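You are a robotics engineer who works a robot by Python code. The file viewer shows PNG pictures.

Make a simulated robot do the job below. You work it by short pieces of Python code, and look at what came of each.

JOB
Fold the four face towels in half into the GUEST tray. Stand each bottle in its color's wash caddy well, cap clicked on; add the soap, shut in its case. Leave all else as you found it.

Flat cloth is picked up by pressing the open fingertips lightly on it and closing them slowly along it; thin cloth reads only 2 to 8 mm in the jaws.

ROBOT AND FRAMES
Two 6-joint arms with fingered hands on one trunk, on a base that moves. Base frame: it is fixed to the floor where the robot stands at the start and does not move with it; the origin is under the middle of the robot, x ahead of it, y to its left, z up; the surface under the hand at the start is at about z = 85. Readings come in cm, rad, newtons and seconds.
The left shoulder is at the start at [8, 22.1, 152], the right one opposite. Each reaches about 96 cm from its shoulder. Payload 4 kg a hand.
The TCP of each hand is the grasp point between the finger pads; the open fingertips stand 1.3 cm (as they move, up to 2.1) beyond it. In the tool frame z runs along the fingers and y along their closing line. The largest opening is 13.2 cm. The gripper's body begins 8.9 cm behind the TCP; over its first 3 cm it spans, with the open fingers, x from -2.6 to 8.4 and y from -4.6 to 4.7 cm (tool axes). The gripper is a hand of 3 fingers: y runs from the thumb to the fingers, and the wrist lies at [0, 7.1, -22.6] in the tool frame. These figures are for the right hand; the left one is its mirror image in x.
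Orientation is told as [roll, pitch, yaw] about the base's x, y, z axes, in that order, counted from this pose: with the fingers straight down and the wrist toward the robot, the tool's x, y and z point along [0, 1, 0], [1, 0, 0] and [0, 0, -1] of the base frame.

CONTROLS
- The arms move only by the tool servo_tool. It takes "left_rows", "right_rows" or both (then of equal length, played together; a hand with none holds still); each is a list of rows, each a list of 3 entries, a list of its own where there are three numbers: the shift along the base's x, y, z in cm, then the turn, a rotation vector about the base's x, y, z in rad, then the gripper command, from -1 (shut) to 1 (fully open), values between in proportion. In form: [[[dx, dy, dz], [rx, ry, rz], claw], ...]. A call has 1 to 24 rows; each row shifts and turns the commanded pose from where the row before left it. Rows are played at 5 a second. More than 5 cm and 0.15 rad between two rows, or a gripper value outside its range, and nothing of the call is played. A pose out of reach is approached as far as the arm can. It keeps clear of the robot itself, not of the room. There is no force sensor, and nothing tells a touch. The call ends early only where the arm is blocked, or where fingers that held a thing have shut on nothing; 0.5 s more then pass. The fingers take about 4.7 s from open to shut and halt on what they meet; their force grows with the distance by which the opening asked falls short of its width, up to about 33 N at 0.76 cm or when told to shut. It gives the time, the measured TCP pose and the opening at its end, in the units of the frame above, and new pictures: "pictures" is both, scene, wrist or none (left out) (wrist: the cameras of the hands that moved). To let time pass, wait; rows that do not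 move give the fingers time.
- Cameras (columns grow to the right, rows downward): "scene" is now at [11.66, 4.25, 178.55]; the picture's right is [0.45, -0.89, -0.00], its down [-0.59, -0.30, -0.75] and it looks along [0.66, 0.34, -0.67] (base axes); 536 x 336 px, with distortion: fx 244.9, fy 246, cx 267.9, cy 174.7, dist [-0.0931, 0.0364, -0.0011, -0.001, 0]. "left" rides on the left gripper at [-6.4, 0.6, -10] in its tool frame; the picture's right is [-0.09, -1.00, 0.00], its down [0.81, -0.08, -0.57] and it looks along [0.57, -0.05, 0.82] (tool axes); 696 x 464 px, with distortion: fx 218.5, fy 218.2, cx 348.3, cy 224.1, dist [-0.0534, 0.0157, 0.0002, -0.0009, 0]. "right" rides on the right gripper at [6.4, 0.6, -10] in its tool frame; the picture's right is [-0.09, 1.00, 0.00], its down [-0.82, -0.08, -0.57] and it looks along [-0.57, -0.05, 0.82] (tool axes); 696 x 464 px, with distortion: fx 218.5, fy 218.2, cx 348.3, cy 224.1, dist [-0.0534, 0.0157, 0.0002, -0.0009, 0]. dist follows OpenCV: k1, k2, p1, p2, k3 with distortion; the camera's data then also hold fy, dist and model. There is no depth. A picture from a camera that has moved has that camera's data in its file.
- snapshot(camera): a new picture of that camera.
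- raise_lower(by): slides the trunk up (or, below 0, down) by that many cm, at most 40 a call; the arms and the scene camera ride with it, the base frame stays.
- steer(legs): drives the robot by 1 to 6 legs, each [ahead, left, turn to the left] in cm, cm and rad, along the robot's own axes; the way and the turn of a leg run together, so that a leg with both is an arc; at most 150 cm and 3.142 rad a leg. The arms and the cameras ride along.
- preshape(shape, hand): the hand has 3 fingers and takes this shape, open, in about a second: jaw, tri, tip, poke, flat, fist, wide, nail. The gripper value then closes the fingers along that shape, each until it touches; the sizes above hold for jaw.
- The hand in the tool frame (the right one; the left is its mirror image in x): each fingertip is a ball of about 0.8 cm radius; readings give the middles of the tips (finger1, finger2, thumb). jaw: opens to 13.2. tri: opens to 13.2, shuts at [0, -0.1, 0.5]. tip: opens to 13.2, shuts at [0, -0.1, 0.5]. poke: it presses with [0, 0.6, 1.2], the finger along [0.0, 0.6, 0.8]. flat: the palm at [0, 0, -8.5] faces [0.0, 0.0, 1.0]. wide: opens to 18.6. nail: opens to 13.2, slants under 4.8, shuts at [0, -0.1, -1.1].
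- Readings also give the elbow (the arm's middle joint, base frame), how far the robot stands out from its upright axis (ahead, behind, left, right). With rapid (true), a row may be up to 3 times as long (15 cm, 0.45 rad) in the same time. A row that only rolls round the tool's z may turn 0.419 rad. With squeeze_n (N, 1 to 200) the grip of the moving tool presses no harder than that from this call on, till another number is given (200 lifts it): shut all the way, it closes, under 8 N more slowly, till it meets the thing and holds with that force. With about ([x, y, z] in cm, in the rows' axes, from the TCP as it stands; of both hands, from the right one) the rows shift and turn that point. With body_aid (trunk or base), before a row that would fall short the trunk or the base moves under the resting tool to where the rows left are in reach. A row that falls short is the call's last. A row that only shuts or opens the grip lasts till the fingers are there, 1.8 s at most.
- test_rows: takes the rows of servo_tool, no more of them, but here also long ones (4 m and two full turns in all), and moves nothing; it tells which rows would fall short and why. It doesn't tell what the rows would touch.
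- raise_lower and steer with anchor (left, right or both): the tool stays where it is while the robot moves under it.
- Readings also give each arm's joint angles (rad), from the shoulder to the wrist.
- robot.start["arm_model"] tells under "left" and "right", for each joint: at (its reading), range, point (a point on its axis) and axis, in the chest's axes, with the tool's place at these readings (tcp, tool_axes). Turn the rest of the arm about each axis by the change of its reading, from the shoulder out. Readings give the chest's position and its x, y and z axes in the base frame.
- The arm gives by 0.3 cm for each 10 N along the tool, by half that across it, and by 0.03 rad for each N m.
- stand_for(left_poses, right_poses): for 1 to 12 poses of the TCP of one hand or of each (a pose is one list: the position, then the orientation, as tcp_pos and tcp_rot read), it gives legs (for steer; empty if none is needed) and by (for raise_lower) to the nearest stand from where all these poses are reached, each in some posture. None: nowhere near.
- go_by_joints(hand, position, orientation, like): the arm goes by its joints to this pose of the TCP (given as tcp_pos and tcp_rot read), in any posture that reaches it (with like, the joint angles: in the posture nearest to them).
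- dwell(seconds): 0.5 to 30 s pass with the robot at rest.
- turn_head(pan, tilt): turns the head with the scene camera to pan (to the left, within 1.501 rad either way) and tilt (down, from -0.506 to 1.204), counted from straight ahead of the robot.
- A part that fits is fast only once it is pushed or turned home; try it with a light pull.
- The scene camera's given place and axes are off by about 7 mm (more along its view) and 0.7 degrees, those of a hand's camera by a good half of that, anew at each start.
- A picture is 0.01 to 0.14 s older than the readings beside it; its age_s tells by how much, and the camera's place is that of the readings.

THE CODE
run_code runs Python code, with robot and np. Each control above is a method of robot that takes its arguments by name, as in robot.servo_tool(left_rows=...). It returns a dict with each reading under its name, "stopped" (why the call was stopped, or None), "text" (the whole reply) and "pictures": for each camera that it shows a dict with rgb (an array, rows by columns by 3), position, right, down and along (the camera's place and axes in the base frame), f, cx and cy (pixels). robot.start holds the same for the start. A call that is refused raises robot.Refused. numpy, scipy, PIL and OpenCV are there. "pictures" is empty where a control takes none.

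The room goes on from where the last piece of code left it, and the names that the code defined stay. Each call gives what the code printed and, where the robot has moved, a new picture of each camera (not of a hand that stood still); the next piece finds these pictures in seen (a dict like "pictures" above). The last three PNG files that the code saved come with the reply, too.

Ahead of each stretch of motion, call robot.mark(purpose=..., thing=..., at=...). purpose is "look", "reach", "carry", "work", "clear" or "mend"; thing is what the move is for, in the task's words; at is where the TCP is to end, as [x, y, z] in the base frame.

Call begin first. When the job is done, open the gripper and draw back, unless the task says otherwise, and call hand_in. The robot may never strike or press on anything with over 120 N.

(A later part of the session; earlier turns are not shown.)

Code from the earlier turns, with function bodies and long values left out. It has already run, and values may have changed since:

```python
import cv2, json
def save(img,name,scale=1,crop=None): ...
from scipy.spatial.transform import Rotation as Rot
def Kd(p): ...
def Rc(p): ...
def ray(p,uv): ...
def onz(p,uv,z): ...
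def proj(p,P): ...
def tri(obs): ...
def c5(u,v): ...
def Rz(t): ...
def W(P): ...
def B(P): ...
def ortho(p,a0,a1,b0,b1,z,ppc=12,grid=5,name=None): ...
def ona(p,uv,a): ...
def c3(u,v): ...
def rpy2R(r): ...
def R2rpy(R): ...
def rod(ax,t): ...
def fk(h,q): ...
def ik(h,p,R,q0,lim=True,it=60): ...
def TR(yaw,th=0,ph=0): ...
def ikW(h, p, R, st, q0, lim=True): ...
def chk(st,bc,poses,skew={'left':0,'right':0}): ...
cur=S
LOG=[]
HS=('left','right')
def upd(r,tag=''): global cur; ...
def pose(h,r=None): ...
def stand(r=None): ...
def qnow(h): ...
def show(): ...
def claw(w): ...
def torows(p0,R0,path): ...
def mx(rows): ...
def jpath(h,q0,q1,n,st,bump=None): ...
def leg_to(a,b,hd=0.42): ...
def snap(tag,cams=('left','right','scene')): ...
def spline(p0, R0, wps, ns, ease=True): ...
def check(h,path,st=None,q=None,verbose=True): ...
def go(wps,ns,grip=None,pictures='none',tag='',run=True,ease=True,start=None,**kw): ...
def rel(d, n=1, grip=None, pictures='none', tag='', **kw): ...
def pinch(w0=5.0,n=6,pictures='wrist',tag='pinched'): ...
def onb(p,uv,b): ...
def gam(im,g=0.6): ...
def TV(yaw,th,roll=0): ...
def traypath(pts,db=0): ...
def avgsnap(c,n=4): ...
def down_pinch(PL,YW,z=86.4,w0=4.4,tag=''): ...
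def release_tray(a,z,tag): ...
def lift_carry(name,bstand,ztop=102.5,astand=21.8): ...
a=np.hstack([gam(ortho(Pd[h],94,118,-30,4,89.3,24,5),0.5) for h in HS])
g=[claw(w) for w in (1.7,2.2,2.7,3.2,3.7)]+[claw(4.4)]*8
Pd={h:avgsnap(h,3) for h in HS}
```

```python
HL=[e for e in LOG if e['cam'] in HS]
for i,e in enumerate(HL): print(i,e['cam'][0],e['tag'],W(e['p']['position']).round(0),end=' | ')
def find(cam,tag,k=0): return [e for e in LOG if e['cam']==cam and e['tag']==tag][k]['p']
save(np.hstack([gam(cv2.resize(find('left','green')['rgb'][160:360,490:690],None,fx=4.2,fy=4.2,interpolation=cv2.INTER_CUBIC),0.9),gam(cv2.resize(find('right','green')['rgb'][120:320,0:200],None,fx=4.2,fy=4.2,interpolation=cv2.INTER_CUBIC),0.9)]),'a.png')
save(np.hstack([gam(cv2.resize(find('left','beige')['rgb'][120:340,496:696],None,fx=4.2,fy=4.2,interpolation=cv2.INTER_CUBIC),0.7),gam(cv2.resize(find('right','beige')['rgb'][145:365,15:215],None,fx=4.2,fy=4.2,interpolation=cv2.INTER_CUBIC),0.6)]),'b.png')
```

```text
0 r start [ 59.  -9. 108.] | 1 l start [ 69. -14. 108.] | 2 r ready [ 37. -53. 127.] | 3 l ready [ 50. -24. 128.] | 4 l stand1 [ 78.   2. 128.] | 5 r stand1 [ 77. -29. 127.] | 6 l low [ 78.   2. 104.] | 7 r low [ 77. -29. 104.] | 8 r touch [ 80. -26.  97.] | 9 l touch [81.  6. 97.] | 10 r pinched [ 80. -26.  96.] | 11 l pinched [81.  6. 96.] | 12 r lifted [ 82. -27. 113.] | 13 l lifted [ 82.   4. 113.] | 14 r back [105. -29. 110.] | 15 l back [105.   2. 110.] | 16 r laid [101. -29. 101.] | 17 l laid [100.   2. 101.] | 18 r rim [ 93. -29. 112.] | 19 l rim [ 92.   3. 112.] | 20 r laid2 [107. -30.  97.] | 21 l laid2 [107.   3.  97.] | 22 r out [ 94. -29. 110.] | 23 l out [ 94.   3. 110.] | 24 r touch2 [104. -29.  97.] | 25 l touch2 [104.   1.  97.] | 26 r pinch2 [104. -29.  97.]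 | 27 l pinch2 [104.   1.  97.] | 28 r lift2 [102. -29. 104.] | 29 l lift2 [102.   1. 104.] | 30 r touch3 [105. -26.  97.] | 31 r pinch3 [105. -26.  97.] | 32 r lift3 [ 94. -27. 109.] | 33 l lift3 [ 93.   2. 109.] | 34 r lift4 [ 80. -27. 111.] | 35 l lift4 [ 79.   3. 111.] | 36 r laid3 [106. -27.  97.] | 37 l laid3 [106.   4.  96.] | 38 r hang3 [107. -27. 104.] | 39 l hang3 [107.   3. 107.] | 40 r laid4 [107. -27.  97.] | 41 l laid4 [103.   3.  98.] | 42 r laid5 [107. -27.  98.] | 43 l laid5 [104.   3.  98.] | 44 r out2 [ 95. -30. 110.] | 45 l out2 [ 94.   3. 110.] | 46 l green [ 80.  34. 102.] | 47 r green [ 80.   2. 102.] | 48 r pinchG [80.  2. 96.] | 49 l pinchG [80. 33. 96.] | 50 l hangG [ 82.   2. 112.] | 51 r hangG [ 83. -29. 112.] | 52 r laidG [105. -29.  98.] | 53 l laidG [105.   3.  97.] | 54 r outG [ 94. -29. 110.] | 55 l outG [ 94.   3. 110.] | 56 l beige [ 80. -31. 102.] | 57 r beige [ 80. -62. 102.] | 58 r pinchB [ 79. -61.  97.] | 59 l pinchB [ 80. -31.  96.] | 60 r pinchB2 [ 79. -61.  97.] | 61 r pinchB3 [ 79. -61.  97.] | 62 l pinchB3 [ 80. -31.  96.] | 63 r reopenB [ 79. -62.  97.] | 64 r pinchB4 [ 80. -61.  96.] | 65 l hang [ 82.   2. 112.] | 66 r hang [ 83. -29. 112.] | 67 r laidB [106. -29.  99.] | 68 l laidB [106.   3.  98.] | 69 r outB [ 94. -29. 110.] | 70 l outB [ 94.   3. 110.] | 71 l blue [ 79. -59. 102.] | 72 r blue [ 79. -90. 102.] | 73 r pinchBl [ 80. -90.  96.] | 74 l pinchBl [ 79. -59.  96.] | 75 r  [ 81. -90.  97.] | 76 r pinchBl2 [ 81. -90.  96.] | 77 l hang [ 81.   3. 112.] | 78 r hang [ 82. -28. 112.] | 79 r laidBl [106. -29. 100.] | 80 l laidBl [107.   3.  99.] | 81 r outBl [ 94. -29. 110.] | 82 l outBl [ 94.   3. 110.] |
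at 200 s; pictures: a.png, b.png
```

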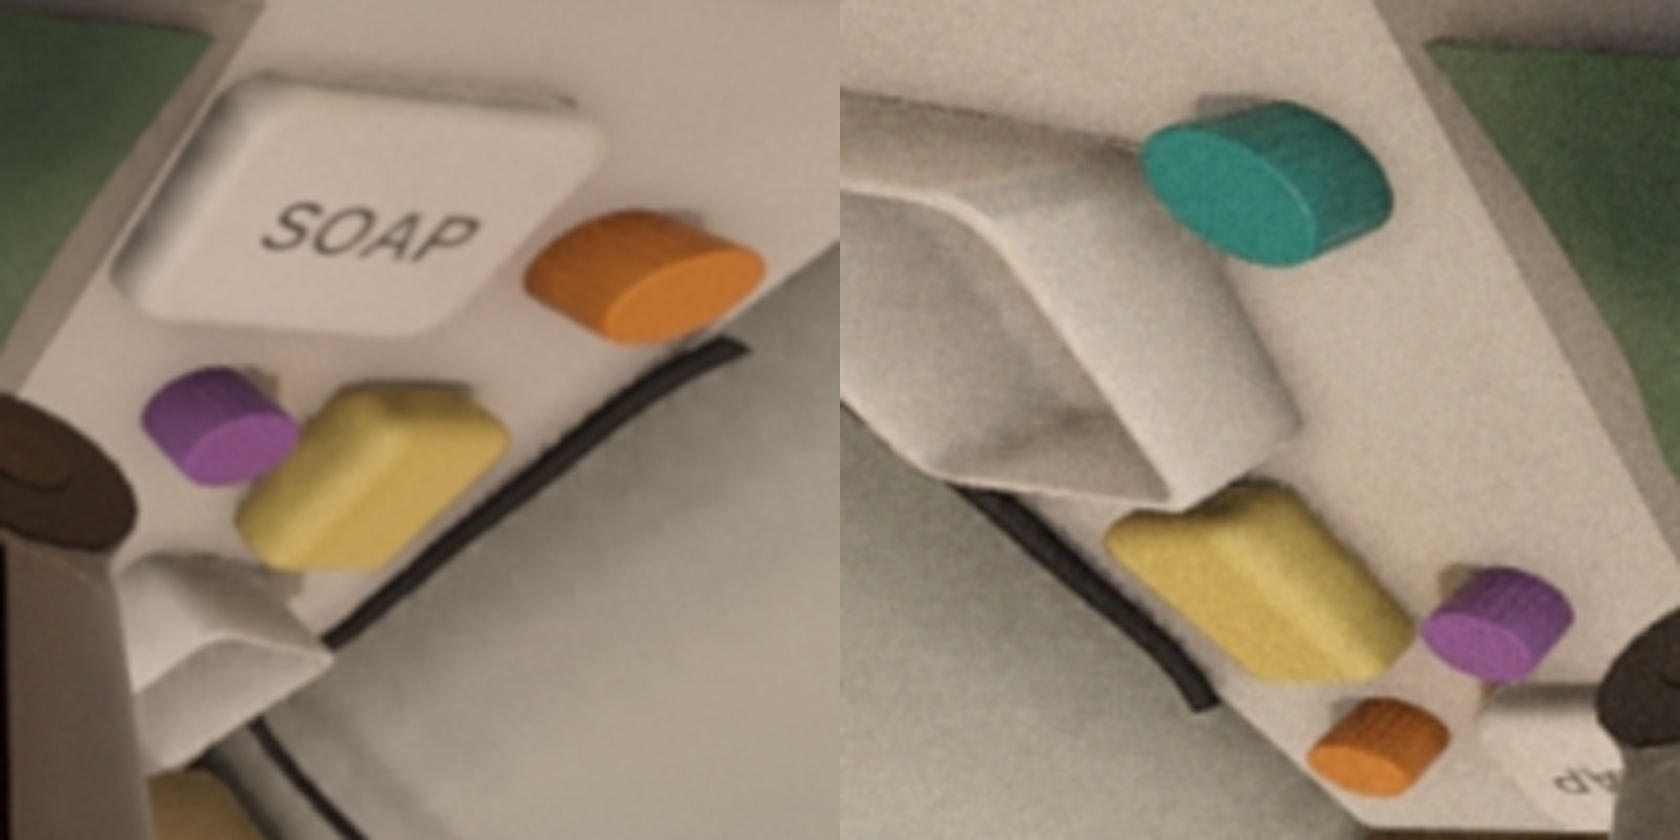

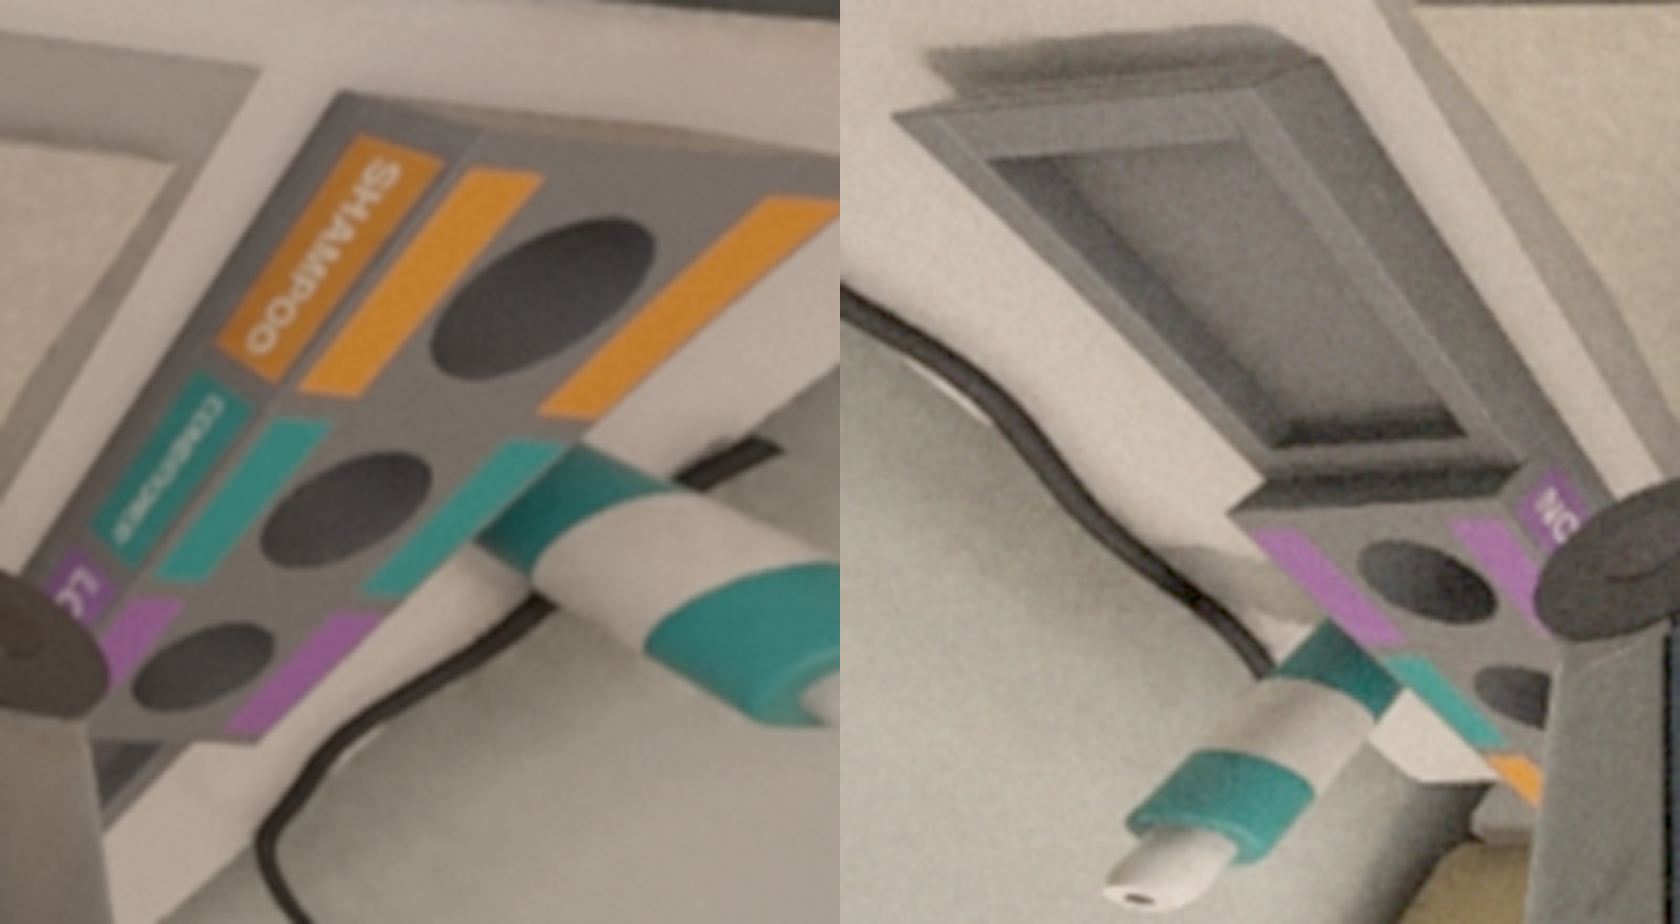

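```python
from scipy.optimize import least_squares
from scipy.ndimage import gaussian_filter
def patch(p,c,half,n=41):
    s=np.linspace(half,-half,n);Bb,Aa=np.meshgrid(c[1]+s,c[0]+s)
    uv=proj(p,B(np.c_[Aa.ravel(),Bb.ravel(),np.full(Aa.size,c[2])])).astype(np.float32)
    if uv[:,0].min()<1 or uv[:,0].max()>p['rgb'].shape[1]-2 or uv[:,1].min()<1 or uv[:,1].max()>p['rgb'].shape[0]-2: return None,None
    im=cv2.remap(p['rgb'],uv[:,0].reshape(n,n),uv[:,1].reshape(n,n),cv2.INTER_CUBIC)
    U=uv.reshape(n,n,2);J=np.c_[U[0,n//2]-U[-1,n//2],U[n//2,0]-U[n//2,-1]]/(2*half)
    return im,np.linalg.svd(J)[1]
from scipy.special import erf
def fitcorner(im,half,kind,sa,sb):
    n=im.shape[0];s=np.linspace(half,-half,n);Bb,Aa=np.meshgrid(s,s);g=im.astype(float).mean(2)
    def basis(x):
        u=(Aa-x[0])+0.007*-(Bb-x[1]);v=(Bb-x[1])+0.007*(Aa-x[0])
        ea=erf(u/abs(x[2]));eb=erf(v/abs(x[3]))
        t=(1+sa*ea)*(1+sb*eb)/4 if kind=='L' else ea*eb
        return np.c_[t.ravel(),np.ones(t.size),Aa.ravel(),Bb.ravel()]
    def res(x):
        A=basis(x);c=np.linalg.lstsq(A,g.ravel(),rcond=None)[0];return A@c-g.ravel()
    r=least_squares(res,[0,0,half*.1,half*.1]);A=basis(r.x);c=np.linalg.lstsq(A,g.ravel(),rcond=None)[0]
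    return r.x,c[0],r.fun.std()
FE={'M1':((96.3,29.6,85.05),-1,-1),'M2':((96.2,-26.8,85.05),-1,1),'M3':((61,-26.6,85.05),1,1),'M4':((61.7,30,85.05),1,-1),'M5':((95.9,-33.3,85.05),-1,-1),'M6':((95.4,-89.9,85.05),-1,1),'M7':((61.2,-33,85.05),1,-1),'M8':((60.6,-89.7,85.05),1,1)}
OBS=[];tiles=[]
for i,e in enumerate(HL):
    p=e['p']
    for k,(c,sa,sb) in FE.items():
        half=1.0
        im,sv=patch(p,c,half)
        if im is None or sv[1]<2.2: continue
        x,amp,sd=fitcorner(im,half,'L',sa,sb)
        if amp<-9 and sd<0.2*abs(amp) and max(abs(x[:2]))<0.65:
            OBS.append((i,k,proj(p,B([c[0]+x[0],c[1]+x[1],c[2]]))[0]));tiles.append((im,x,half,'%d%s'%(i,k)))
    for ia in range(-1,3):
        for ib in range(-1,5):
            b=-38.4+30*ib;c=(-4.7+30*ia+0.007*(b+38),b-0.007*30*ia,0);half=6
            im,sv=patch(p,c,half)
            if im is None or sv[1]<0.9: continue
            x,amp,sd=fitcorner(im,half,'X',0,0)
            if abs(amp)>8 and sd<0.5*abs(amp) and max(abs(x[:2]))<2.5 and max(abs(x[2:]))<1.6:
                k='T%d_%d'%(ia,ib);FEc=c
                OBS.append((i,k,proj(p,B([c[0]+x[0],c[1]+x[1],0]))[0]));tiles.append((im,x,half,'%d%s'%(i,k)))
print(len(OBS))
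def sheet(tiles,name,cols=18):
    T=[]
    for im,x,half,lab in tiles:
        t=cv2.resize(gam(im,0.7),(90,90),interpolation=cv2.INTER_CUBIC);c=(int(45-x[1]/half*44),int(45-x[0]/half*44))
        cv2.drawMarker(t,c,(255,0,0),0,8);cv2.putText(t,lab,(1,10),0,0.35,(0,0,255),1);T.append(t)
    while len(T)%cols:T.append(np.zeros((90,90,3),np.uint8))
    save(np.vstack([np.hstack(T[i:i+cols]) for i in range(0,len(T),cols)]),name)
sheet(tiles,'a.png')
```

```text
79
at 200 s; pictures: a.png
```

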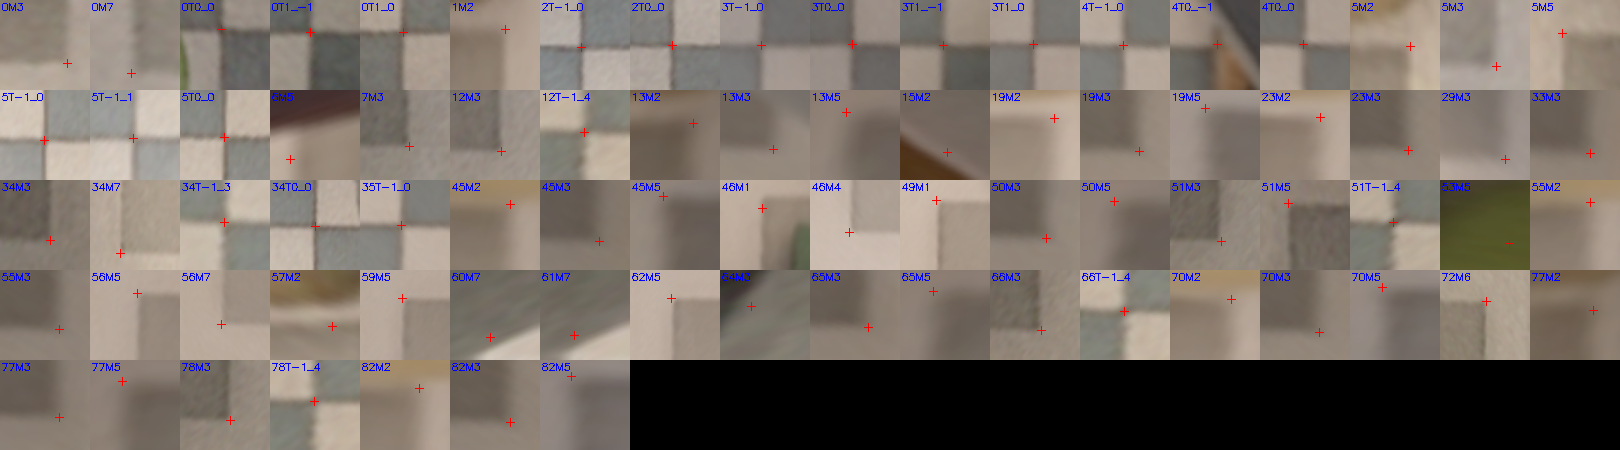

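```python
bad={'6M5','15M2','53M5','57M2','60M7','61M7','64M3','4T0_-1'}
OB=[o for o in OBS if '%d%s'%(o[0],o[1]) not in bad]
def corr(p,x):
    # x: mount error in the camera's own axes (shift cm, rotation rad)
    R=Rc(p);q=dict(p);q['position']=np.array(p['position'])+R.T@x[:3]
    Rn=(R.T@Rot.from_rotvec(x[3:]).as_matrix()).T;q['right'],q['down'],q['along']=Rn;return q
def runBA(OB,extra=None,verbose=True):
    keys=sorted({o[1] for o in OB});X0=[]
    for k in keys:
        i,_,uv=[o for o in OB if o[1]==k][0];z=0 if k[0]=='T' else (85.05 if k[0]=='M' else ZG[k]);X0.append(onz(HL[i]['p'],[uv],z)[0])
    X0=np.array(X0)
    def unpack(v):
        X=v[13:].reshape(-1,3);return {'left':v[:6],'right':v[6:12]},v[12],X
    def res(v):
        E,zm,X=unpack(v);r=[]
        for i,k,uv in OB:
            e=HL[i];P=X[keys.index(k)];d=np.linalg.norm(P-e['p']['position'])
            sg=np.hypot(0.35,218*0.05/d)
            r+=list((proj(corr(e['p'],E[e['cam']]),P)[0]-uv)/sg)
        for j,k in enumerate(keys):
            if k[0]=='T': r.append(X[j,2]/0.1)
            if k[0]=='M': r.append((X[j,2]-zm)/0.03)
        for h in HS: r+=list(E[h][:3]/0.25)+list(E[h][3:]/0.006)
        if extra: r+=extra(E)
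        return np.array(r)
    s=least_squares(res,np.r_[np.zeros(12),85.05,X0.ravel()],loss='soft_l1',x_scale=np.r_[[.1]*3,[.003]*3,[.1]*3,[.003]*3,.1,[.1]*X0.size])
    E,zm,X=unpack(s.x);sd=np.sqrt(np.diag(np.linalg.pinv(s.jac.T@s.jac)))
    if verbose:
        print('rms',s.fun.std().round(2),'zmat %.2f +- %.2f'%(zm,sd[12]))
        for j,h in enumerate(HS): print(h,E[h][:3],np.degrees(E[h][3:]),'sd',sd[6*j:6*j+3],np.degrees(sd[6*j+3:6*j+6]))
    return E,dict(zip(keys,W(X))),s
ZG={}
E,XW,s=runBA(OB);print({k:v.round(2).tolist() for k,v in XW.items() if k[0]=='M'})
def tipsB(r,h):
    R=rpy2R(r[h+'_tcp_rot']);return np.array(r[h+'_tcp_pos'])+np.array(r[h+'_fingertips'])@R.T
def sphere_outline(p,C,rad,n=60):
    v=C-np.array(p['position']);d=np.linalg.norm(v);v/=d;u=np.cross(v,[0.3,0.5,0.8]);u/=np.linalg.norm(u);w=np.cross(v,u)
    t=np.linspace(0,2*np.pi,n);rr=rad*np.sqrt(1-rad**2/d**2)
    return proj(p,C-v*rad**2/d+rr*(np.outer(np.cos(t),u)+np.outer(np.sin(t),w)))
def draw(p,curves,crop,sc,g=0.7,dots=True):
    im=gam(cv2.resize(p['rgb'][crop[1]:crop[3],crop[0]:crop[2]],None,fx=sc,fy=sc,interpolation=cv2.INTER_CUBIC),g).copy()
    for uv,col in curves:
        q=((np.array(uv)-crop[:2]+0.5)*sc-0.5)
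        for x,y in q:
            if abs(x)<5000 and abs(y)<5000: cv2.circle(im,(int(round(x*4)),int(round(y*4))),4,col,-1,cv2.LINE_AA,2)
    return im
ims=[]
for i in (46,47):
    e=HL[i];h=e['cam'];cs=[]
    for C in tipsB(e['r'],h): cs+=[(sphere_outline(e['p'],C,0.8,30),(255,0,0)),(sphere_outline(corr(e['p'],E[h]),C,0.8,30),(0,255,255))]
    ims.append(draw(e['p'],cs,(265,165,435,260),9))
save(np.vstack(ims),'a.png')
```

```text
rms 0.7 zmat 85.02 +- 0.11
left [-0.2   0.08 -0.23] [ 0.18  0.41 -0.06] sd [0.05 0.06 0.09] [0.05 0.06 0.05]
right [ 0.11 -0.18 -0.37] [-0.32 -0.36 -0.33] sd [0.05 0.08 0.07] [0.05 0.05 0.07]
{'M1': [97.19, 29.85, 85.03], 'M2': [96.65, -27.22, 85.02], 'M3': [60.69, -26.99, 85.02], 'M4': [61.24, 30.1, 85.02], 'M5': [96.63, -33.13, 85.02], 'M6': [96.11, -90.2, 85.02], 'M7': [60.66, -32.92, 85.01]}
at 200 s; pictures: a.png
```

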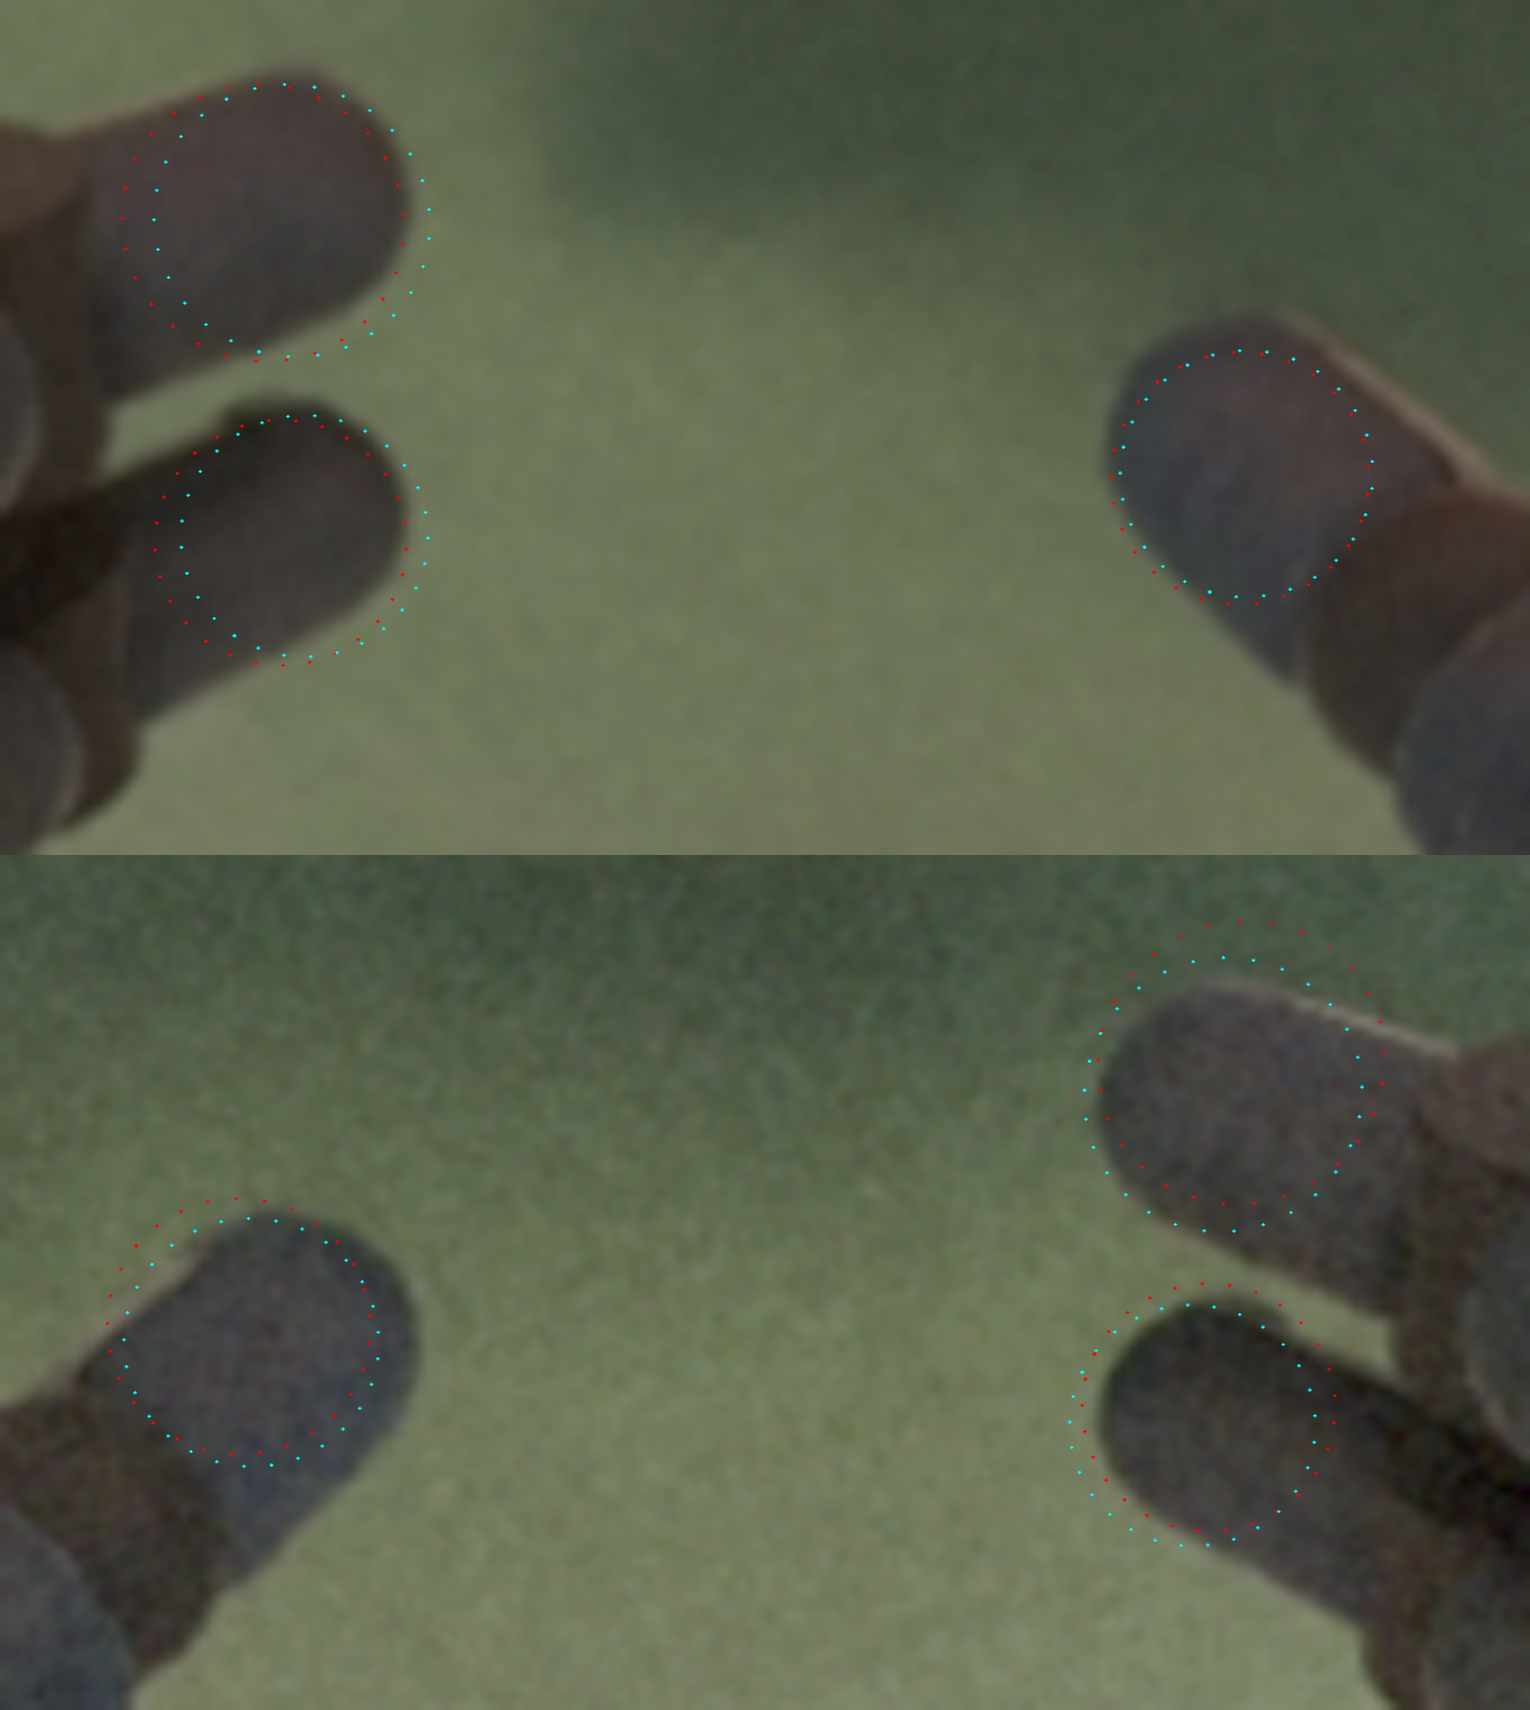

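```python
from scipy.ndimage import map_coordinates
def edgefit(p,pts,nrm,rng=3.0,chan=None,sign=0,sm=0.7):
    # subpixel edge along the normals; returns offsets (px) and strengths
    im=p['rgb'].astype(float); f=chan(im) if chan else im
    if f.ndim==2: f=f[...,None]
    f=np.stack([gaussian_filter(f[...,k],sm) for k in range(f.shape[2])],-1)
    t=np.arange(-rng-0.5,rng+0.51,0.1);out=[];stg=[]
    for x,n in zip(pts,nrm):
        q=x+t[:,None]*n;v=np.stack([map_coordinates(f[...,k],[q[:,1],q[:,0]],order=3,prefilter=False,mode='nearest') for k in range(f.shape[2])],-1)
        d=v[10:]-v[:-10];g=np.linalg.norm(d,axis=1) if sign==0 else sign*d.sum(1)
        j=np.argmax(g);out.append(t[j+5]);stg.append(g[j] if 0<j<len(g)-1 else 0)
    return np.array(out),np.array(stg)
TIP={h:[[],[],[]] for h in HS};TR3={h:[[],[],[]] for h in HS}
for i in (46,47,56,57,22,23,54,55,69,70,81,82,6,7):
    e=HL[i];h=e['cam'];pc=corr(e['p'],E[h])
    for j,C in enumerate(tipsB(e['r'],h)):
        c=proj(pc,C)[0];d=np.linalg.norm(C-pc['position']);r0=218*(0.9 if j==2 else 0.75)/d
        right=(c[0]<348);a0=np.radians((-25 if j<2 else -45) if right else (205 if j<2 else 225))
        an=a0+np.radians(np.linspace(-70,70,29));nr=np.c_[np.cos(an),np.sin(an)];P=c+r0*nr
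        o,g=edgefit(e['p'],P,nr,4.0,sign=1);ok=g>8;Q=(P+o[:,None]*nr)[ok]
        if ok.sum()<22: continue
        s=least_squares(lambda x:np.linalg.norm(Q-x[:2],axis=1)-x[2],np.r_[c,r0],loss='soft_l1',f_scale=0.3)
        if np.std(s.fun)<0.45: TIP[h][j].append(np.r_[s.x[:2]-c,s.x[2]*d/218]);TR3[h][j].append((i,C,s.x[:2]))
for h in HS:
    for j in range(3):
        a=np.array(TIP[h][j]);print(h,j,len(a),a.mean(0) if len(a) else '',a.std(0) if len(a) else '')
```

```text
left 0 4 [-1.43 -0.84  0.79] [0.82 1.02 0.01]
left 1 7 [-2.17 -2.28  0.78] [0.76 0.82 0.01]
left 2 6 [-1.68 -1.54  0.87] [0.71 0.81 0.01]
right 0 5 [2.25 1.94 0.77] [1.51 0.4  0.04]
right 1 7 [ 2.7  -0.44  0.79] [0.63 0.5  0.01]
right 2 6 [ 3.96 -0.43  0.85] [0.71 0.82 0.03]
at 200 s; pictures: none, as the robot has not moved
```

```python
def extra(E):
    r=[]
    for h in HS:
        for j in range(3):
            for i,C,uv in TR3[h][j]: r+=list((proj(corr(HL[i]['p'],E[h]),C)[0]-uv)/1.3)
    return r
E,XW,s=runBA(OB,extra);print({k:v.round(2).tolist() for k,v in XW.items() if k[0]=='M'})
def C_(i): return corr(HL[i]['p'],E[HL[i]['cam']])
def CP(p,h): return corr(p,E[h])
a=[gam(ortho(C_(i),94,114,2,32,87.3,27,5),0.9) for i in (46,47,4,77)]
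save(np.vstack([np.hstack(a[:2]),np.hstack(a[2:])]),'a.png')
a=[gam(ortho(C_(i),94,114,-61,-31,88.3,27,5),0.7) for i in (56,57,2,59)]
save(np.vstack([np.hstack(a[:2]),np.hstack(a[2:])]),'b.png')
```

```text
rms 0.81 zmat 85.08 +- 0.05
left [-0.09  0.18 -0.25] [ 0.25  0.35 -0.07] sd [0.02 0.02 0.04] [0.04 0.05 0.05]
right [-0.07 -0.2  -0.5 ] [-0.38 -0.29 -0.26] sd [0.03 0.03 0.04] [0.04 0.04 0.06]
{'M1': [97.28, 29.8, 85.09], 'M2': [96.71, -27.25, 85.08], 'M3': [60.73, -27.03, 85.09], 'M4': [61.31, 30.06, 85.08], 'M5': [96.72, -33.18, 85.08], 'M6': [96.26, -90.29, 85.08], 'M7': [60.7, -32.96, 85.06]}
at 200 s; pictures: a.png, b.png
```

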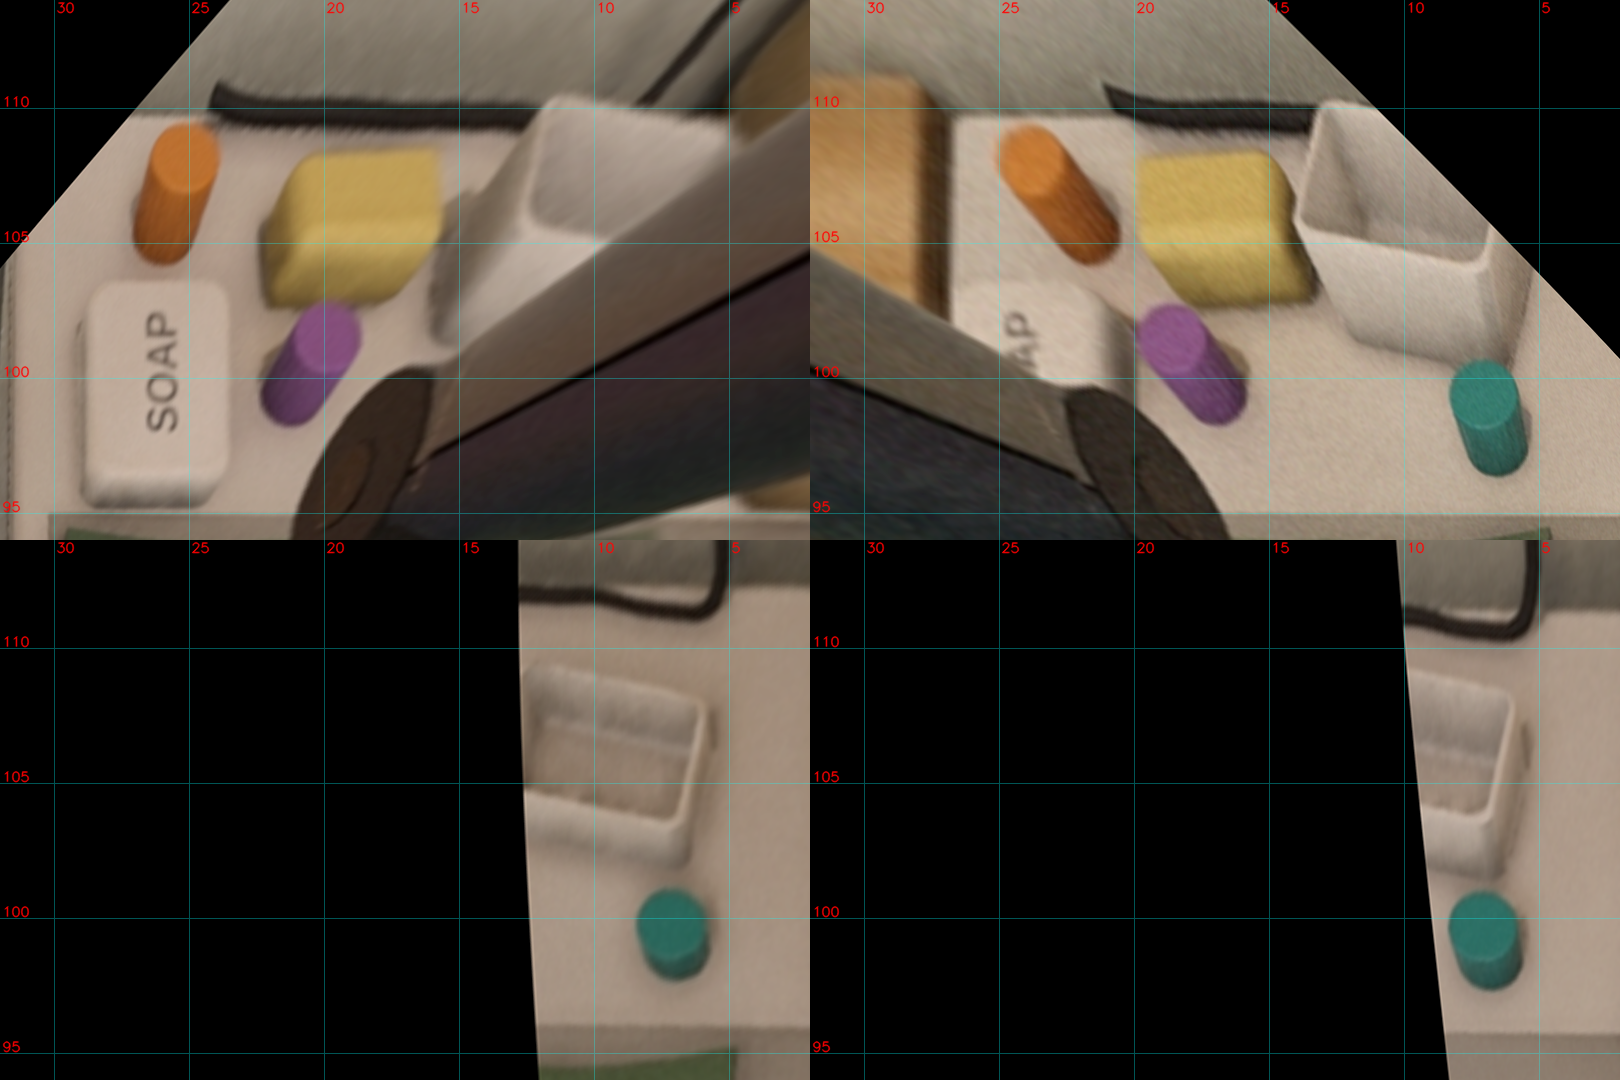

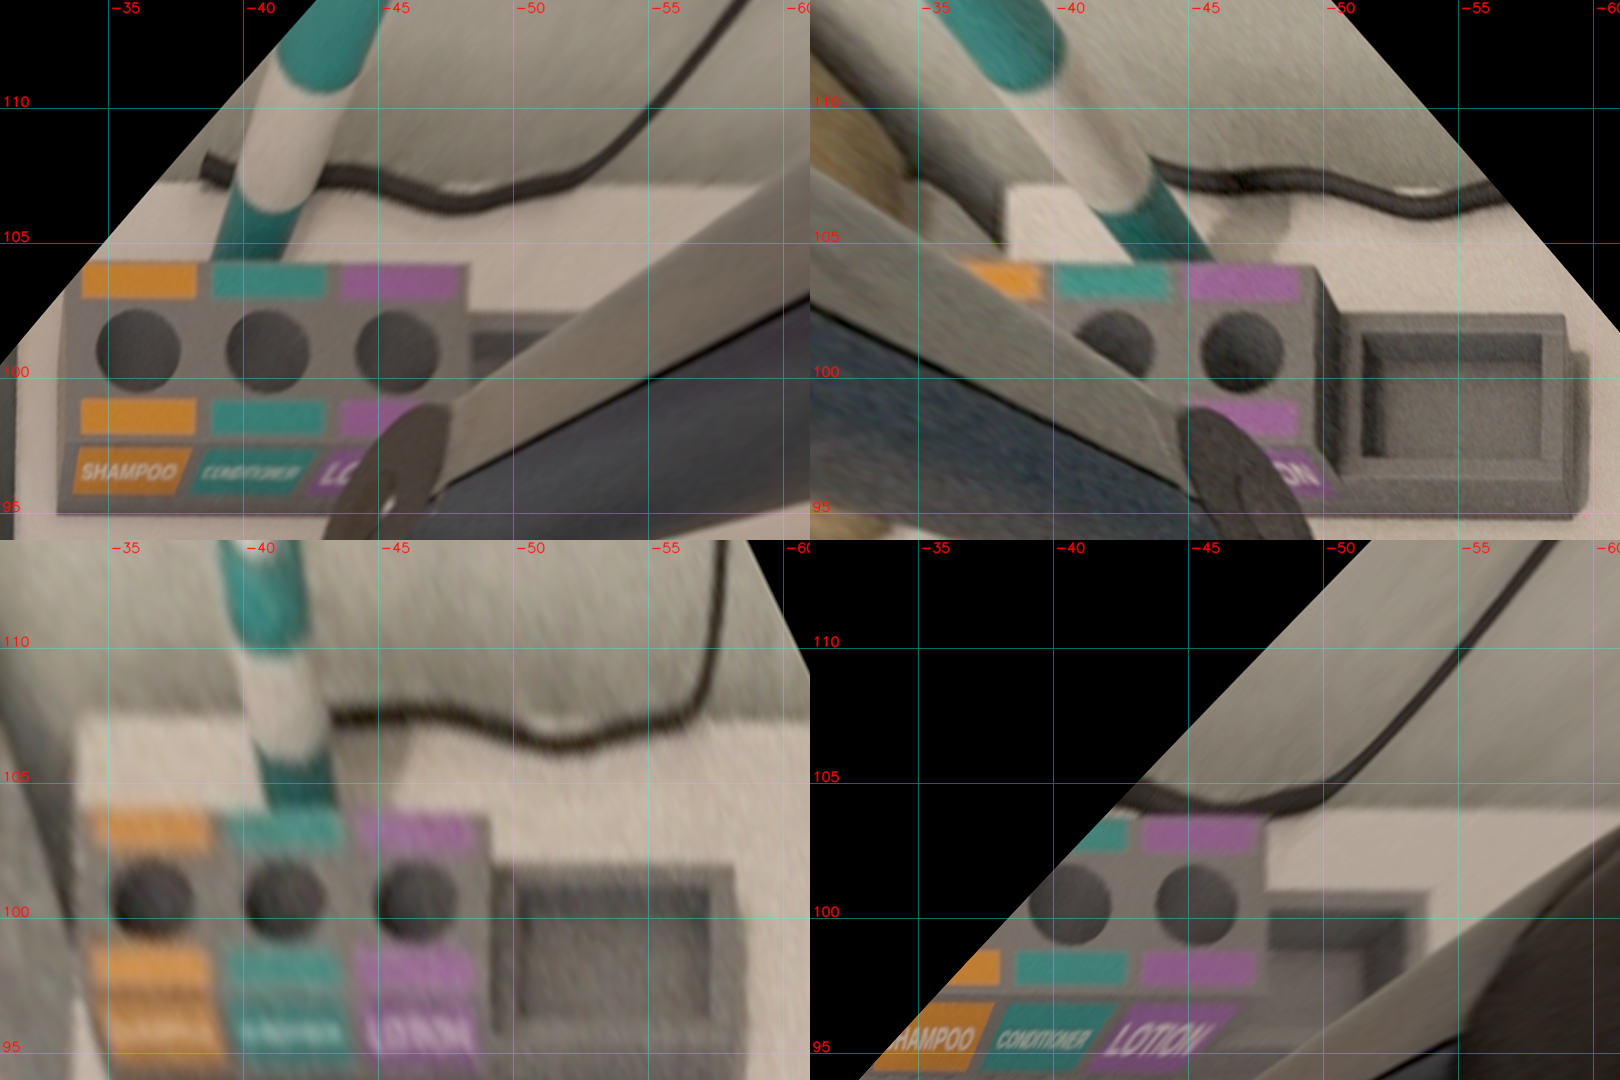

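```python
def circ(c,r,t): return np.c_[c[0]+r*np.cos(t),c[1]+r*np.sin(t),np.full(len(t),c[2])]
def fitmodel(views,model,x0,free=None,its=(4,2.5,1.5,1.5),thr=5,chan=None,masks=None,prior=None,verbose=True):
    # model(x,camW)-> list of 3D polylines in W
    x=np.array(x0,float);free=list(range(len(x))) if free is None else free
    for rng in its:
        data=[]
        for vi,p in enumerate(views):
            cw=W(p['position']);L=model(x,cw);U=[proj(p,B(l)) for l in L]
            N=[np.gradient(u,axis=0) for u in U];U=np.vstack(U);N=np.vstack(N);N=np.c_[N[:,1],-N[:,0]];N/=np.linalg.norm(N,axis=1,keepdims=True)+1e-9
            ok=(U[:,0]>4)&(U[:,0]<p['rgb'].shape[1]-5)&(U[:,1]>4)&(U[:,1]<p['rgb'].shape[0]-5)
            if masks and masks[vi] is not None: ok&=masks[vi](U)
            o=np.zeros(len(U));g=np.zeros(len(U));o[ok],g[ok]=edgefit(p,U[ok],N[ok],rng,chan)
            ok&=g>thr;data.append((p,cw,U+o[:,None]*N,N,ok))
        def res(v):
            y=x.copy();y[free]=v;r=[]
            for p,cw,Q,N,ok in data:
                U=proj(p,B(np.vstack(model(y,cw))));r.append(((U-Q)*N).sum(1)[ok])
            if prior: r.append(np.array(prior(y)))
            return np.concatenate(r)
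        s=least_squares(res,x[free],loss='cauchy',f_scale=0.5);x[free]=s.x
    if verbose: print(x.round(3).tolist(),'n',[int(d[4].sum()) for d in data],'med %.2f'%np.median(np.abs(s.fun)))
    return x
def m_circle(x,cw): return [circ(x[:3],x[3],np.linspace(0,2*np.pi,48,endpoint=False))]
def cyl_parts(c,r,z0,z1,cw,top='full',bottom=True):
    v=cw[:2]-c[:2];d=np.linalg.norm(v);ph=np.arctan2(v[1],v[0]);al=np.arccos(min(r/d,0.999));L=[]
    for sgn in (1,-1):
        t=ph+sgn*al;zz=np.linspace(z0,z1,14)[1:-1];L.append(np.c_[np.full(12,c[0]+r*np.cos(t)),np.full(12,c[1]+r*np.sin(t)),zz])
    if bottom: L.append(circ((c[0],c[1],z0),r,np.linspace(ph-al,ph+al,20)))
    if top=='full': L.append(circ((c[0],c[1],z1),r,np.linspace(ph+al,ph+2*np.pi-al,24)))
    return L
def m_cap(x,cw): return cyl_parts(x[:2],x[2],x[3],x[4],cw)
def overlay(p,model,x,pad=14,size=400,g=0.7,col=(0,255,255)):
    U=proj(p,B(np.vstack(model(x,W(p['position'])))));c=(U.min(0)+U.max(0))/2;h=int(np.max(U.max(0)-U.min(0))/2+pad)
    x0=int(np.clip(c[0]-h,0,p['rgb'].shape[1]-2*h));y0=int(np.clip(c[1]-h,0,p['rgb'].shape[0]-2*h))
    return cv2.resize(draw(p,[(U,col)],np.array((x0,y0,x0+2*h,y0+2*h)),size/(2*h),g),(size,size))
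CAP={}
CAP['teal']=fitmodel([C_(i) for i in (47,4,77,65,50,13,45)],m_cap,(99.6,7.1,1.27,85,87.1))
CAP['purple']=fitmodel([C_(i) for i in (46,47,48,49)],m_cap,(101.8,19.3,1.27,85,87.1),free=[0,1,2,4])
CAP['orange']=fitmodel([C_(i) for i in (46,47,48)],m_cap,(108.6,24.7,1.27,85,87.1),free=[0,1,2,4])
WELL={}
WELL['purple']=fitmodel([C_(i) for i in (56,57,2,59,58,63)],m_circle,(101.8,-46.3,87.7,1.6))
WELL['teal']=fitmodel([C_(i) for i in (56,2,59,58,63)],m_circle,(101.8,-41.3,87.7,1.6))
WELL['orange']=fitmodel([C_(i) for i in (56,2,4,5)],m_circle,(101.8,-36.3,87.7,1.6))
T=[overlay(C_(i),m_cap,CAP[k]) for k,i in (('teal',47),('teal',77),('purple',46),('orange',47))]
T2=[overlay(C_(i),m_circle,WELL[k]) for k,i in (('purple',56),('purple',57),('teal',56),('orange',56))]
save(np.vstack([np.hstack(T),np.hstack(T2)]),'a.png')
```

```text
[100.136, 7.219, 1.338, 85.037, 86.694] n [63, 68, 68, 51, 44, 68, 29] med 0.10
[102.402, 19.336, 1.349, 85.0, 86.679] n [67, 64, 63, 67] med 0.20
[109.311, 24.801, 1.348, 85.0, 86.661] n [67, 64, 66] med 0.20
[101.861, -46.318, 87.7, 1.615] n [48, 48, 48, 48, 48, 48] med 0.11
[101.905, -41.316, 87.7, 1.609] n [48, 48, 38, 48, 48] med 0.20
[101.838, -36.284, 87.744, 1.628] n [45, 48, 18, 25] med 0.30
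at 200 s; pictures: a.png
```

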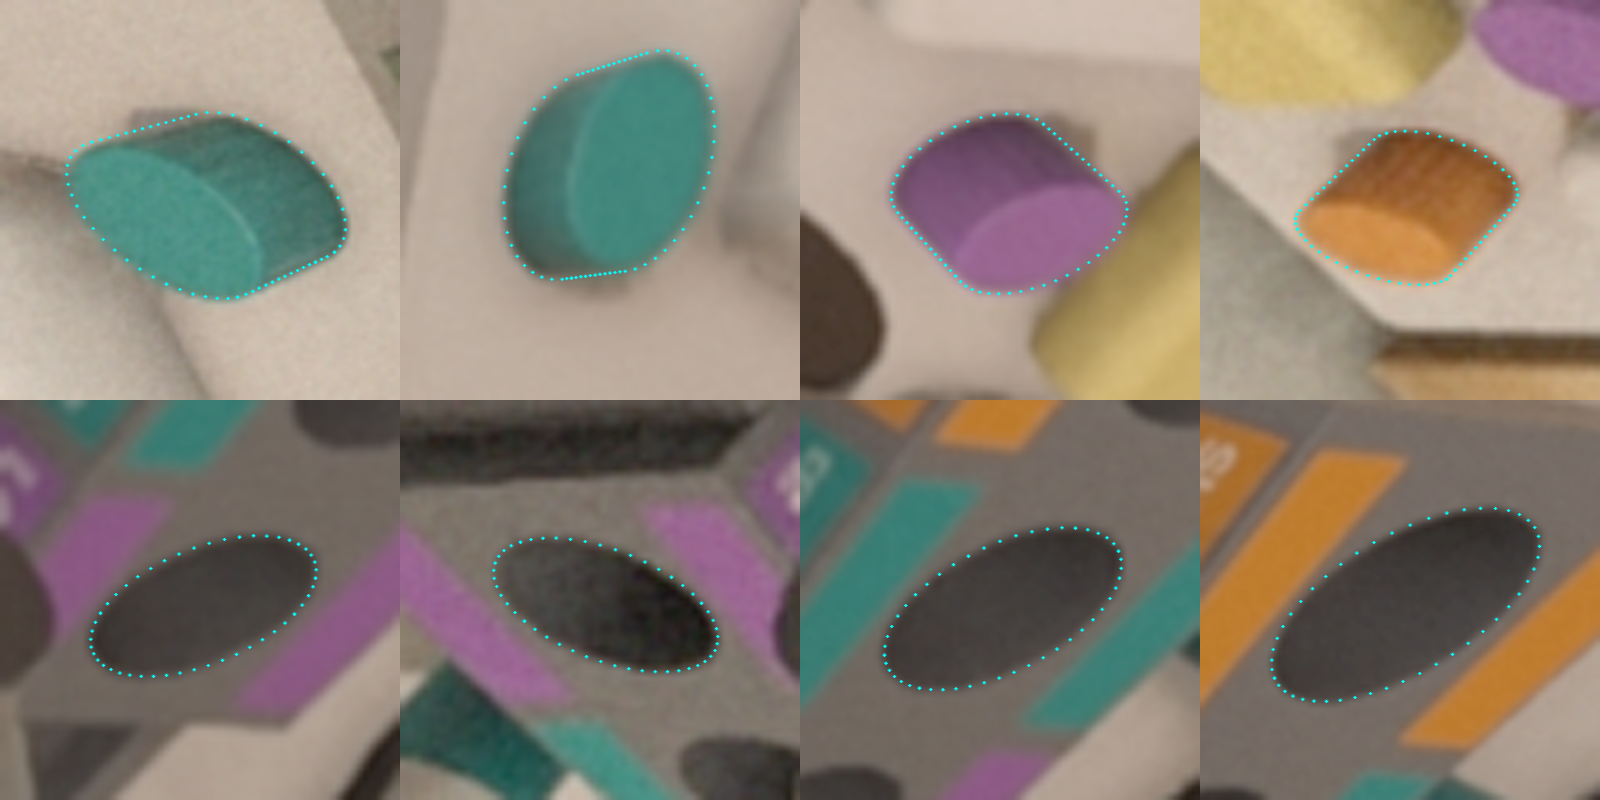

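```python
X,e=tri([(C_(71),(604,324.5)),(C_(72),(108.5,335))]);print('orange nozzle',W(X),e)
save(np.hstack([gam(cv2.resize(HL[71]['p']['rgb'][150:350,496:696],None,fx=4.2,fy=4.2,interpolation=cv2.INTER_CUBIC),0.8),gam(cv2.resize(HL[73]['p']['rgb'][264:464,0:200],None,fx=4.2,fy=4.2,interpolation=cv2.INTER_CUBIC),0.6)]),'b.png')
def m_bot(x,cw):
    # a,b,r,shoulder z,neck r,neck top z
    L=cyl_parts(x[:2],x[2],85,x[3]-0.3,cw,top='no')
    return L+cyl_parts(x[:2],x[4],x[3]+0.8,x[5]-0.2,cw,top='no',bottom=False)
ca=lambda im:im
BOT={}
zt=W(X)[2]
BOT['orange']=fitmodel([C_(i) for i in (71,72,73,74,3,76)],m_bot,(W(X)[0],W(X)[1],1.4,zt-1.5,0.85,zt),free=[0,1,2,4])
BOT['purple']=fitmodel([C_(i) for i in (71,73,3,76)],m_bot,(100.4,-65.1,1.4,zt-1.5,0.85,zt),free=[0,1,2,4])
T=[overlay(C_(i),m_bot,BOT[k]) for k,i in (('orange',71),('orange',72),('purple',71),('purple',73))]
save(np.hstack(T),'a.png')
X,e=tri([(C_(57),(15+(1137-840)/4.2,145+897/4.2)),(C_(2),(87.5,262.5))]);print('teal nozzle',W(X),e)
```

```text
orange nozzle [101.93 -73.65  92.85] [array([-0.5, -0.4]), array([-0.5,  0.4])]
[101.852, -73.593, 1.457, 91.353, 0.878, 92.853] n [64, 62, 49, 43, 64, 46] med 0.30
code72:26: RuntimeWarning: invalid value encountered in arccos
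  v=cw[:2]-c[:2];d=np.linalg.norm(v);ph=np.arctan2(v[1],v[0]);al=np.arccos(min(r/d,0.999));L=[]
[100.89, -64.884, 1.462, 91.353, 0.881, 92.853] n [54, 66, 63, 62] med 0.30
teal nozzle [108.71 -41.2   92.44] [array([ 4.3, -2.4]), array([-1.7,  0.7])]
at 200 s; pictures: b.png, a.png
```

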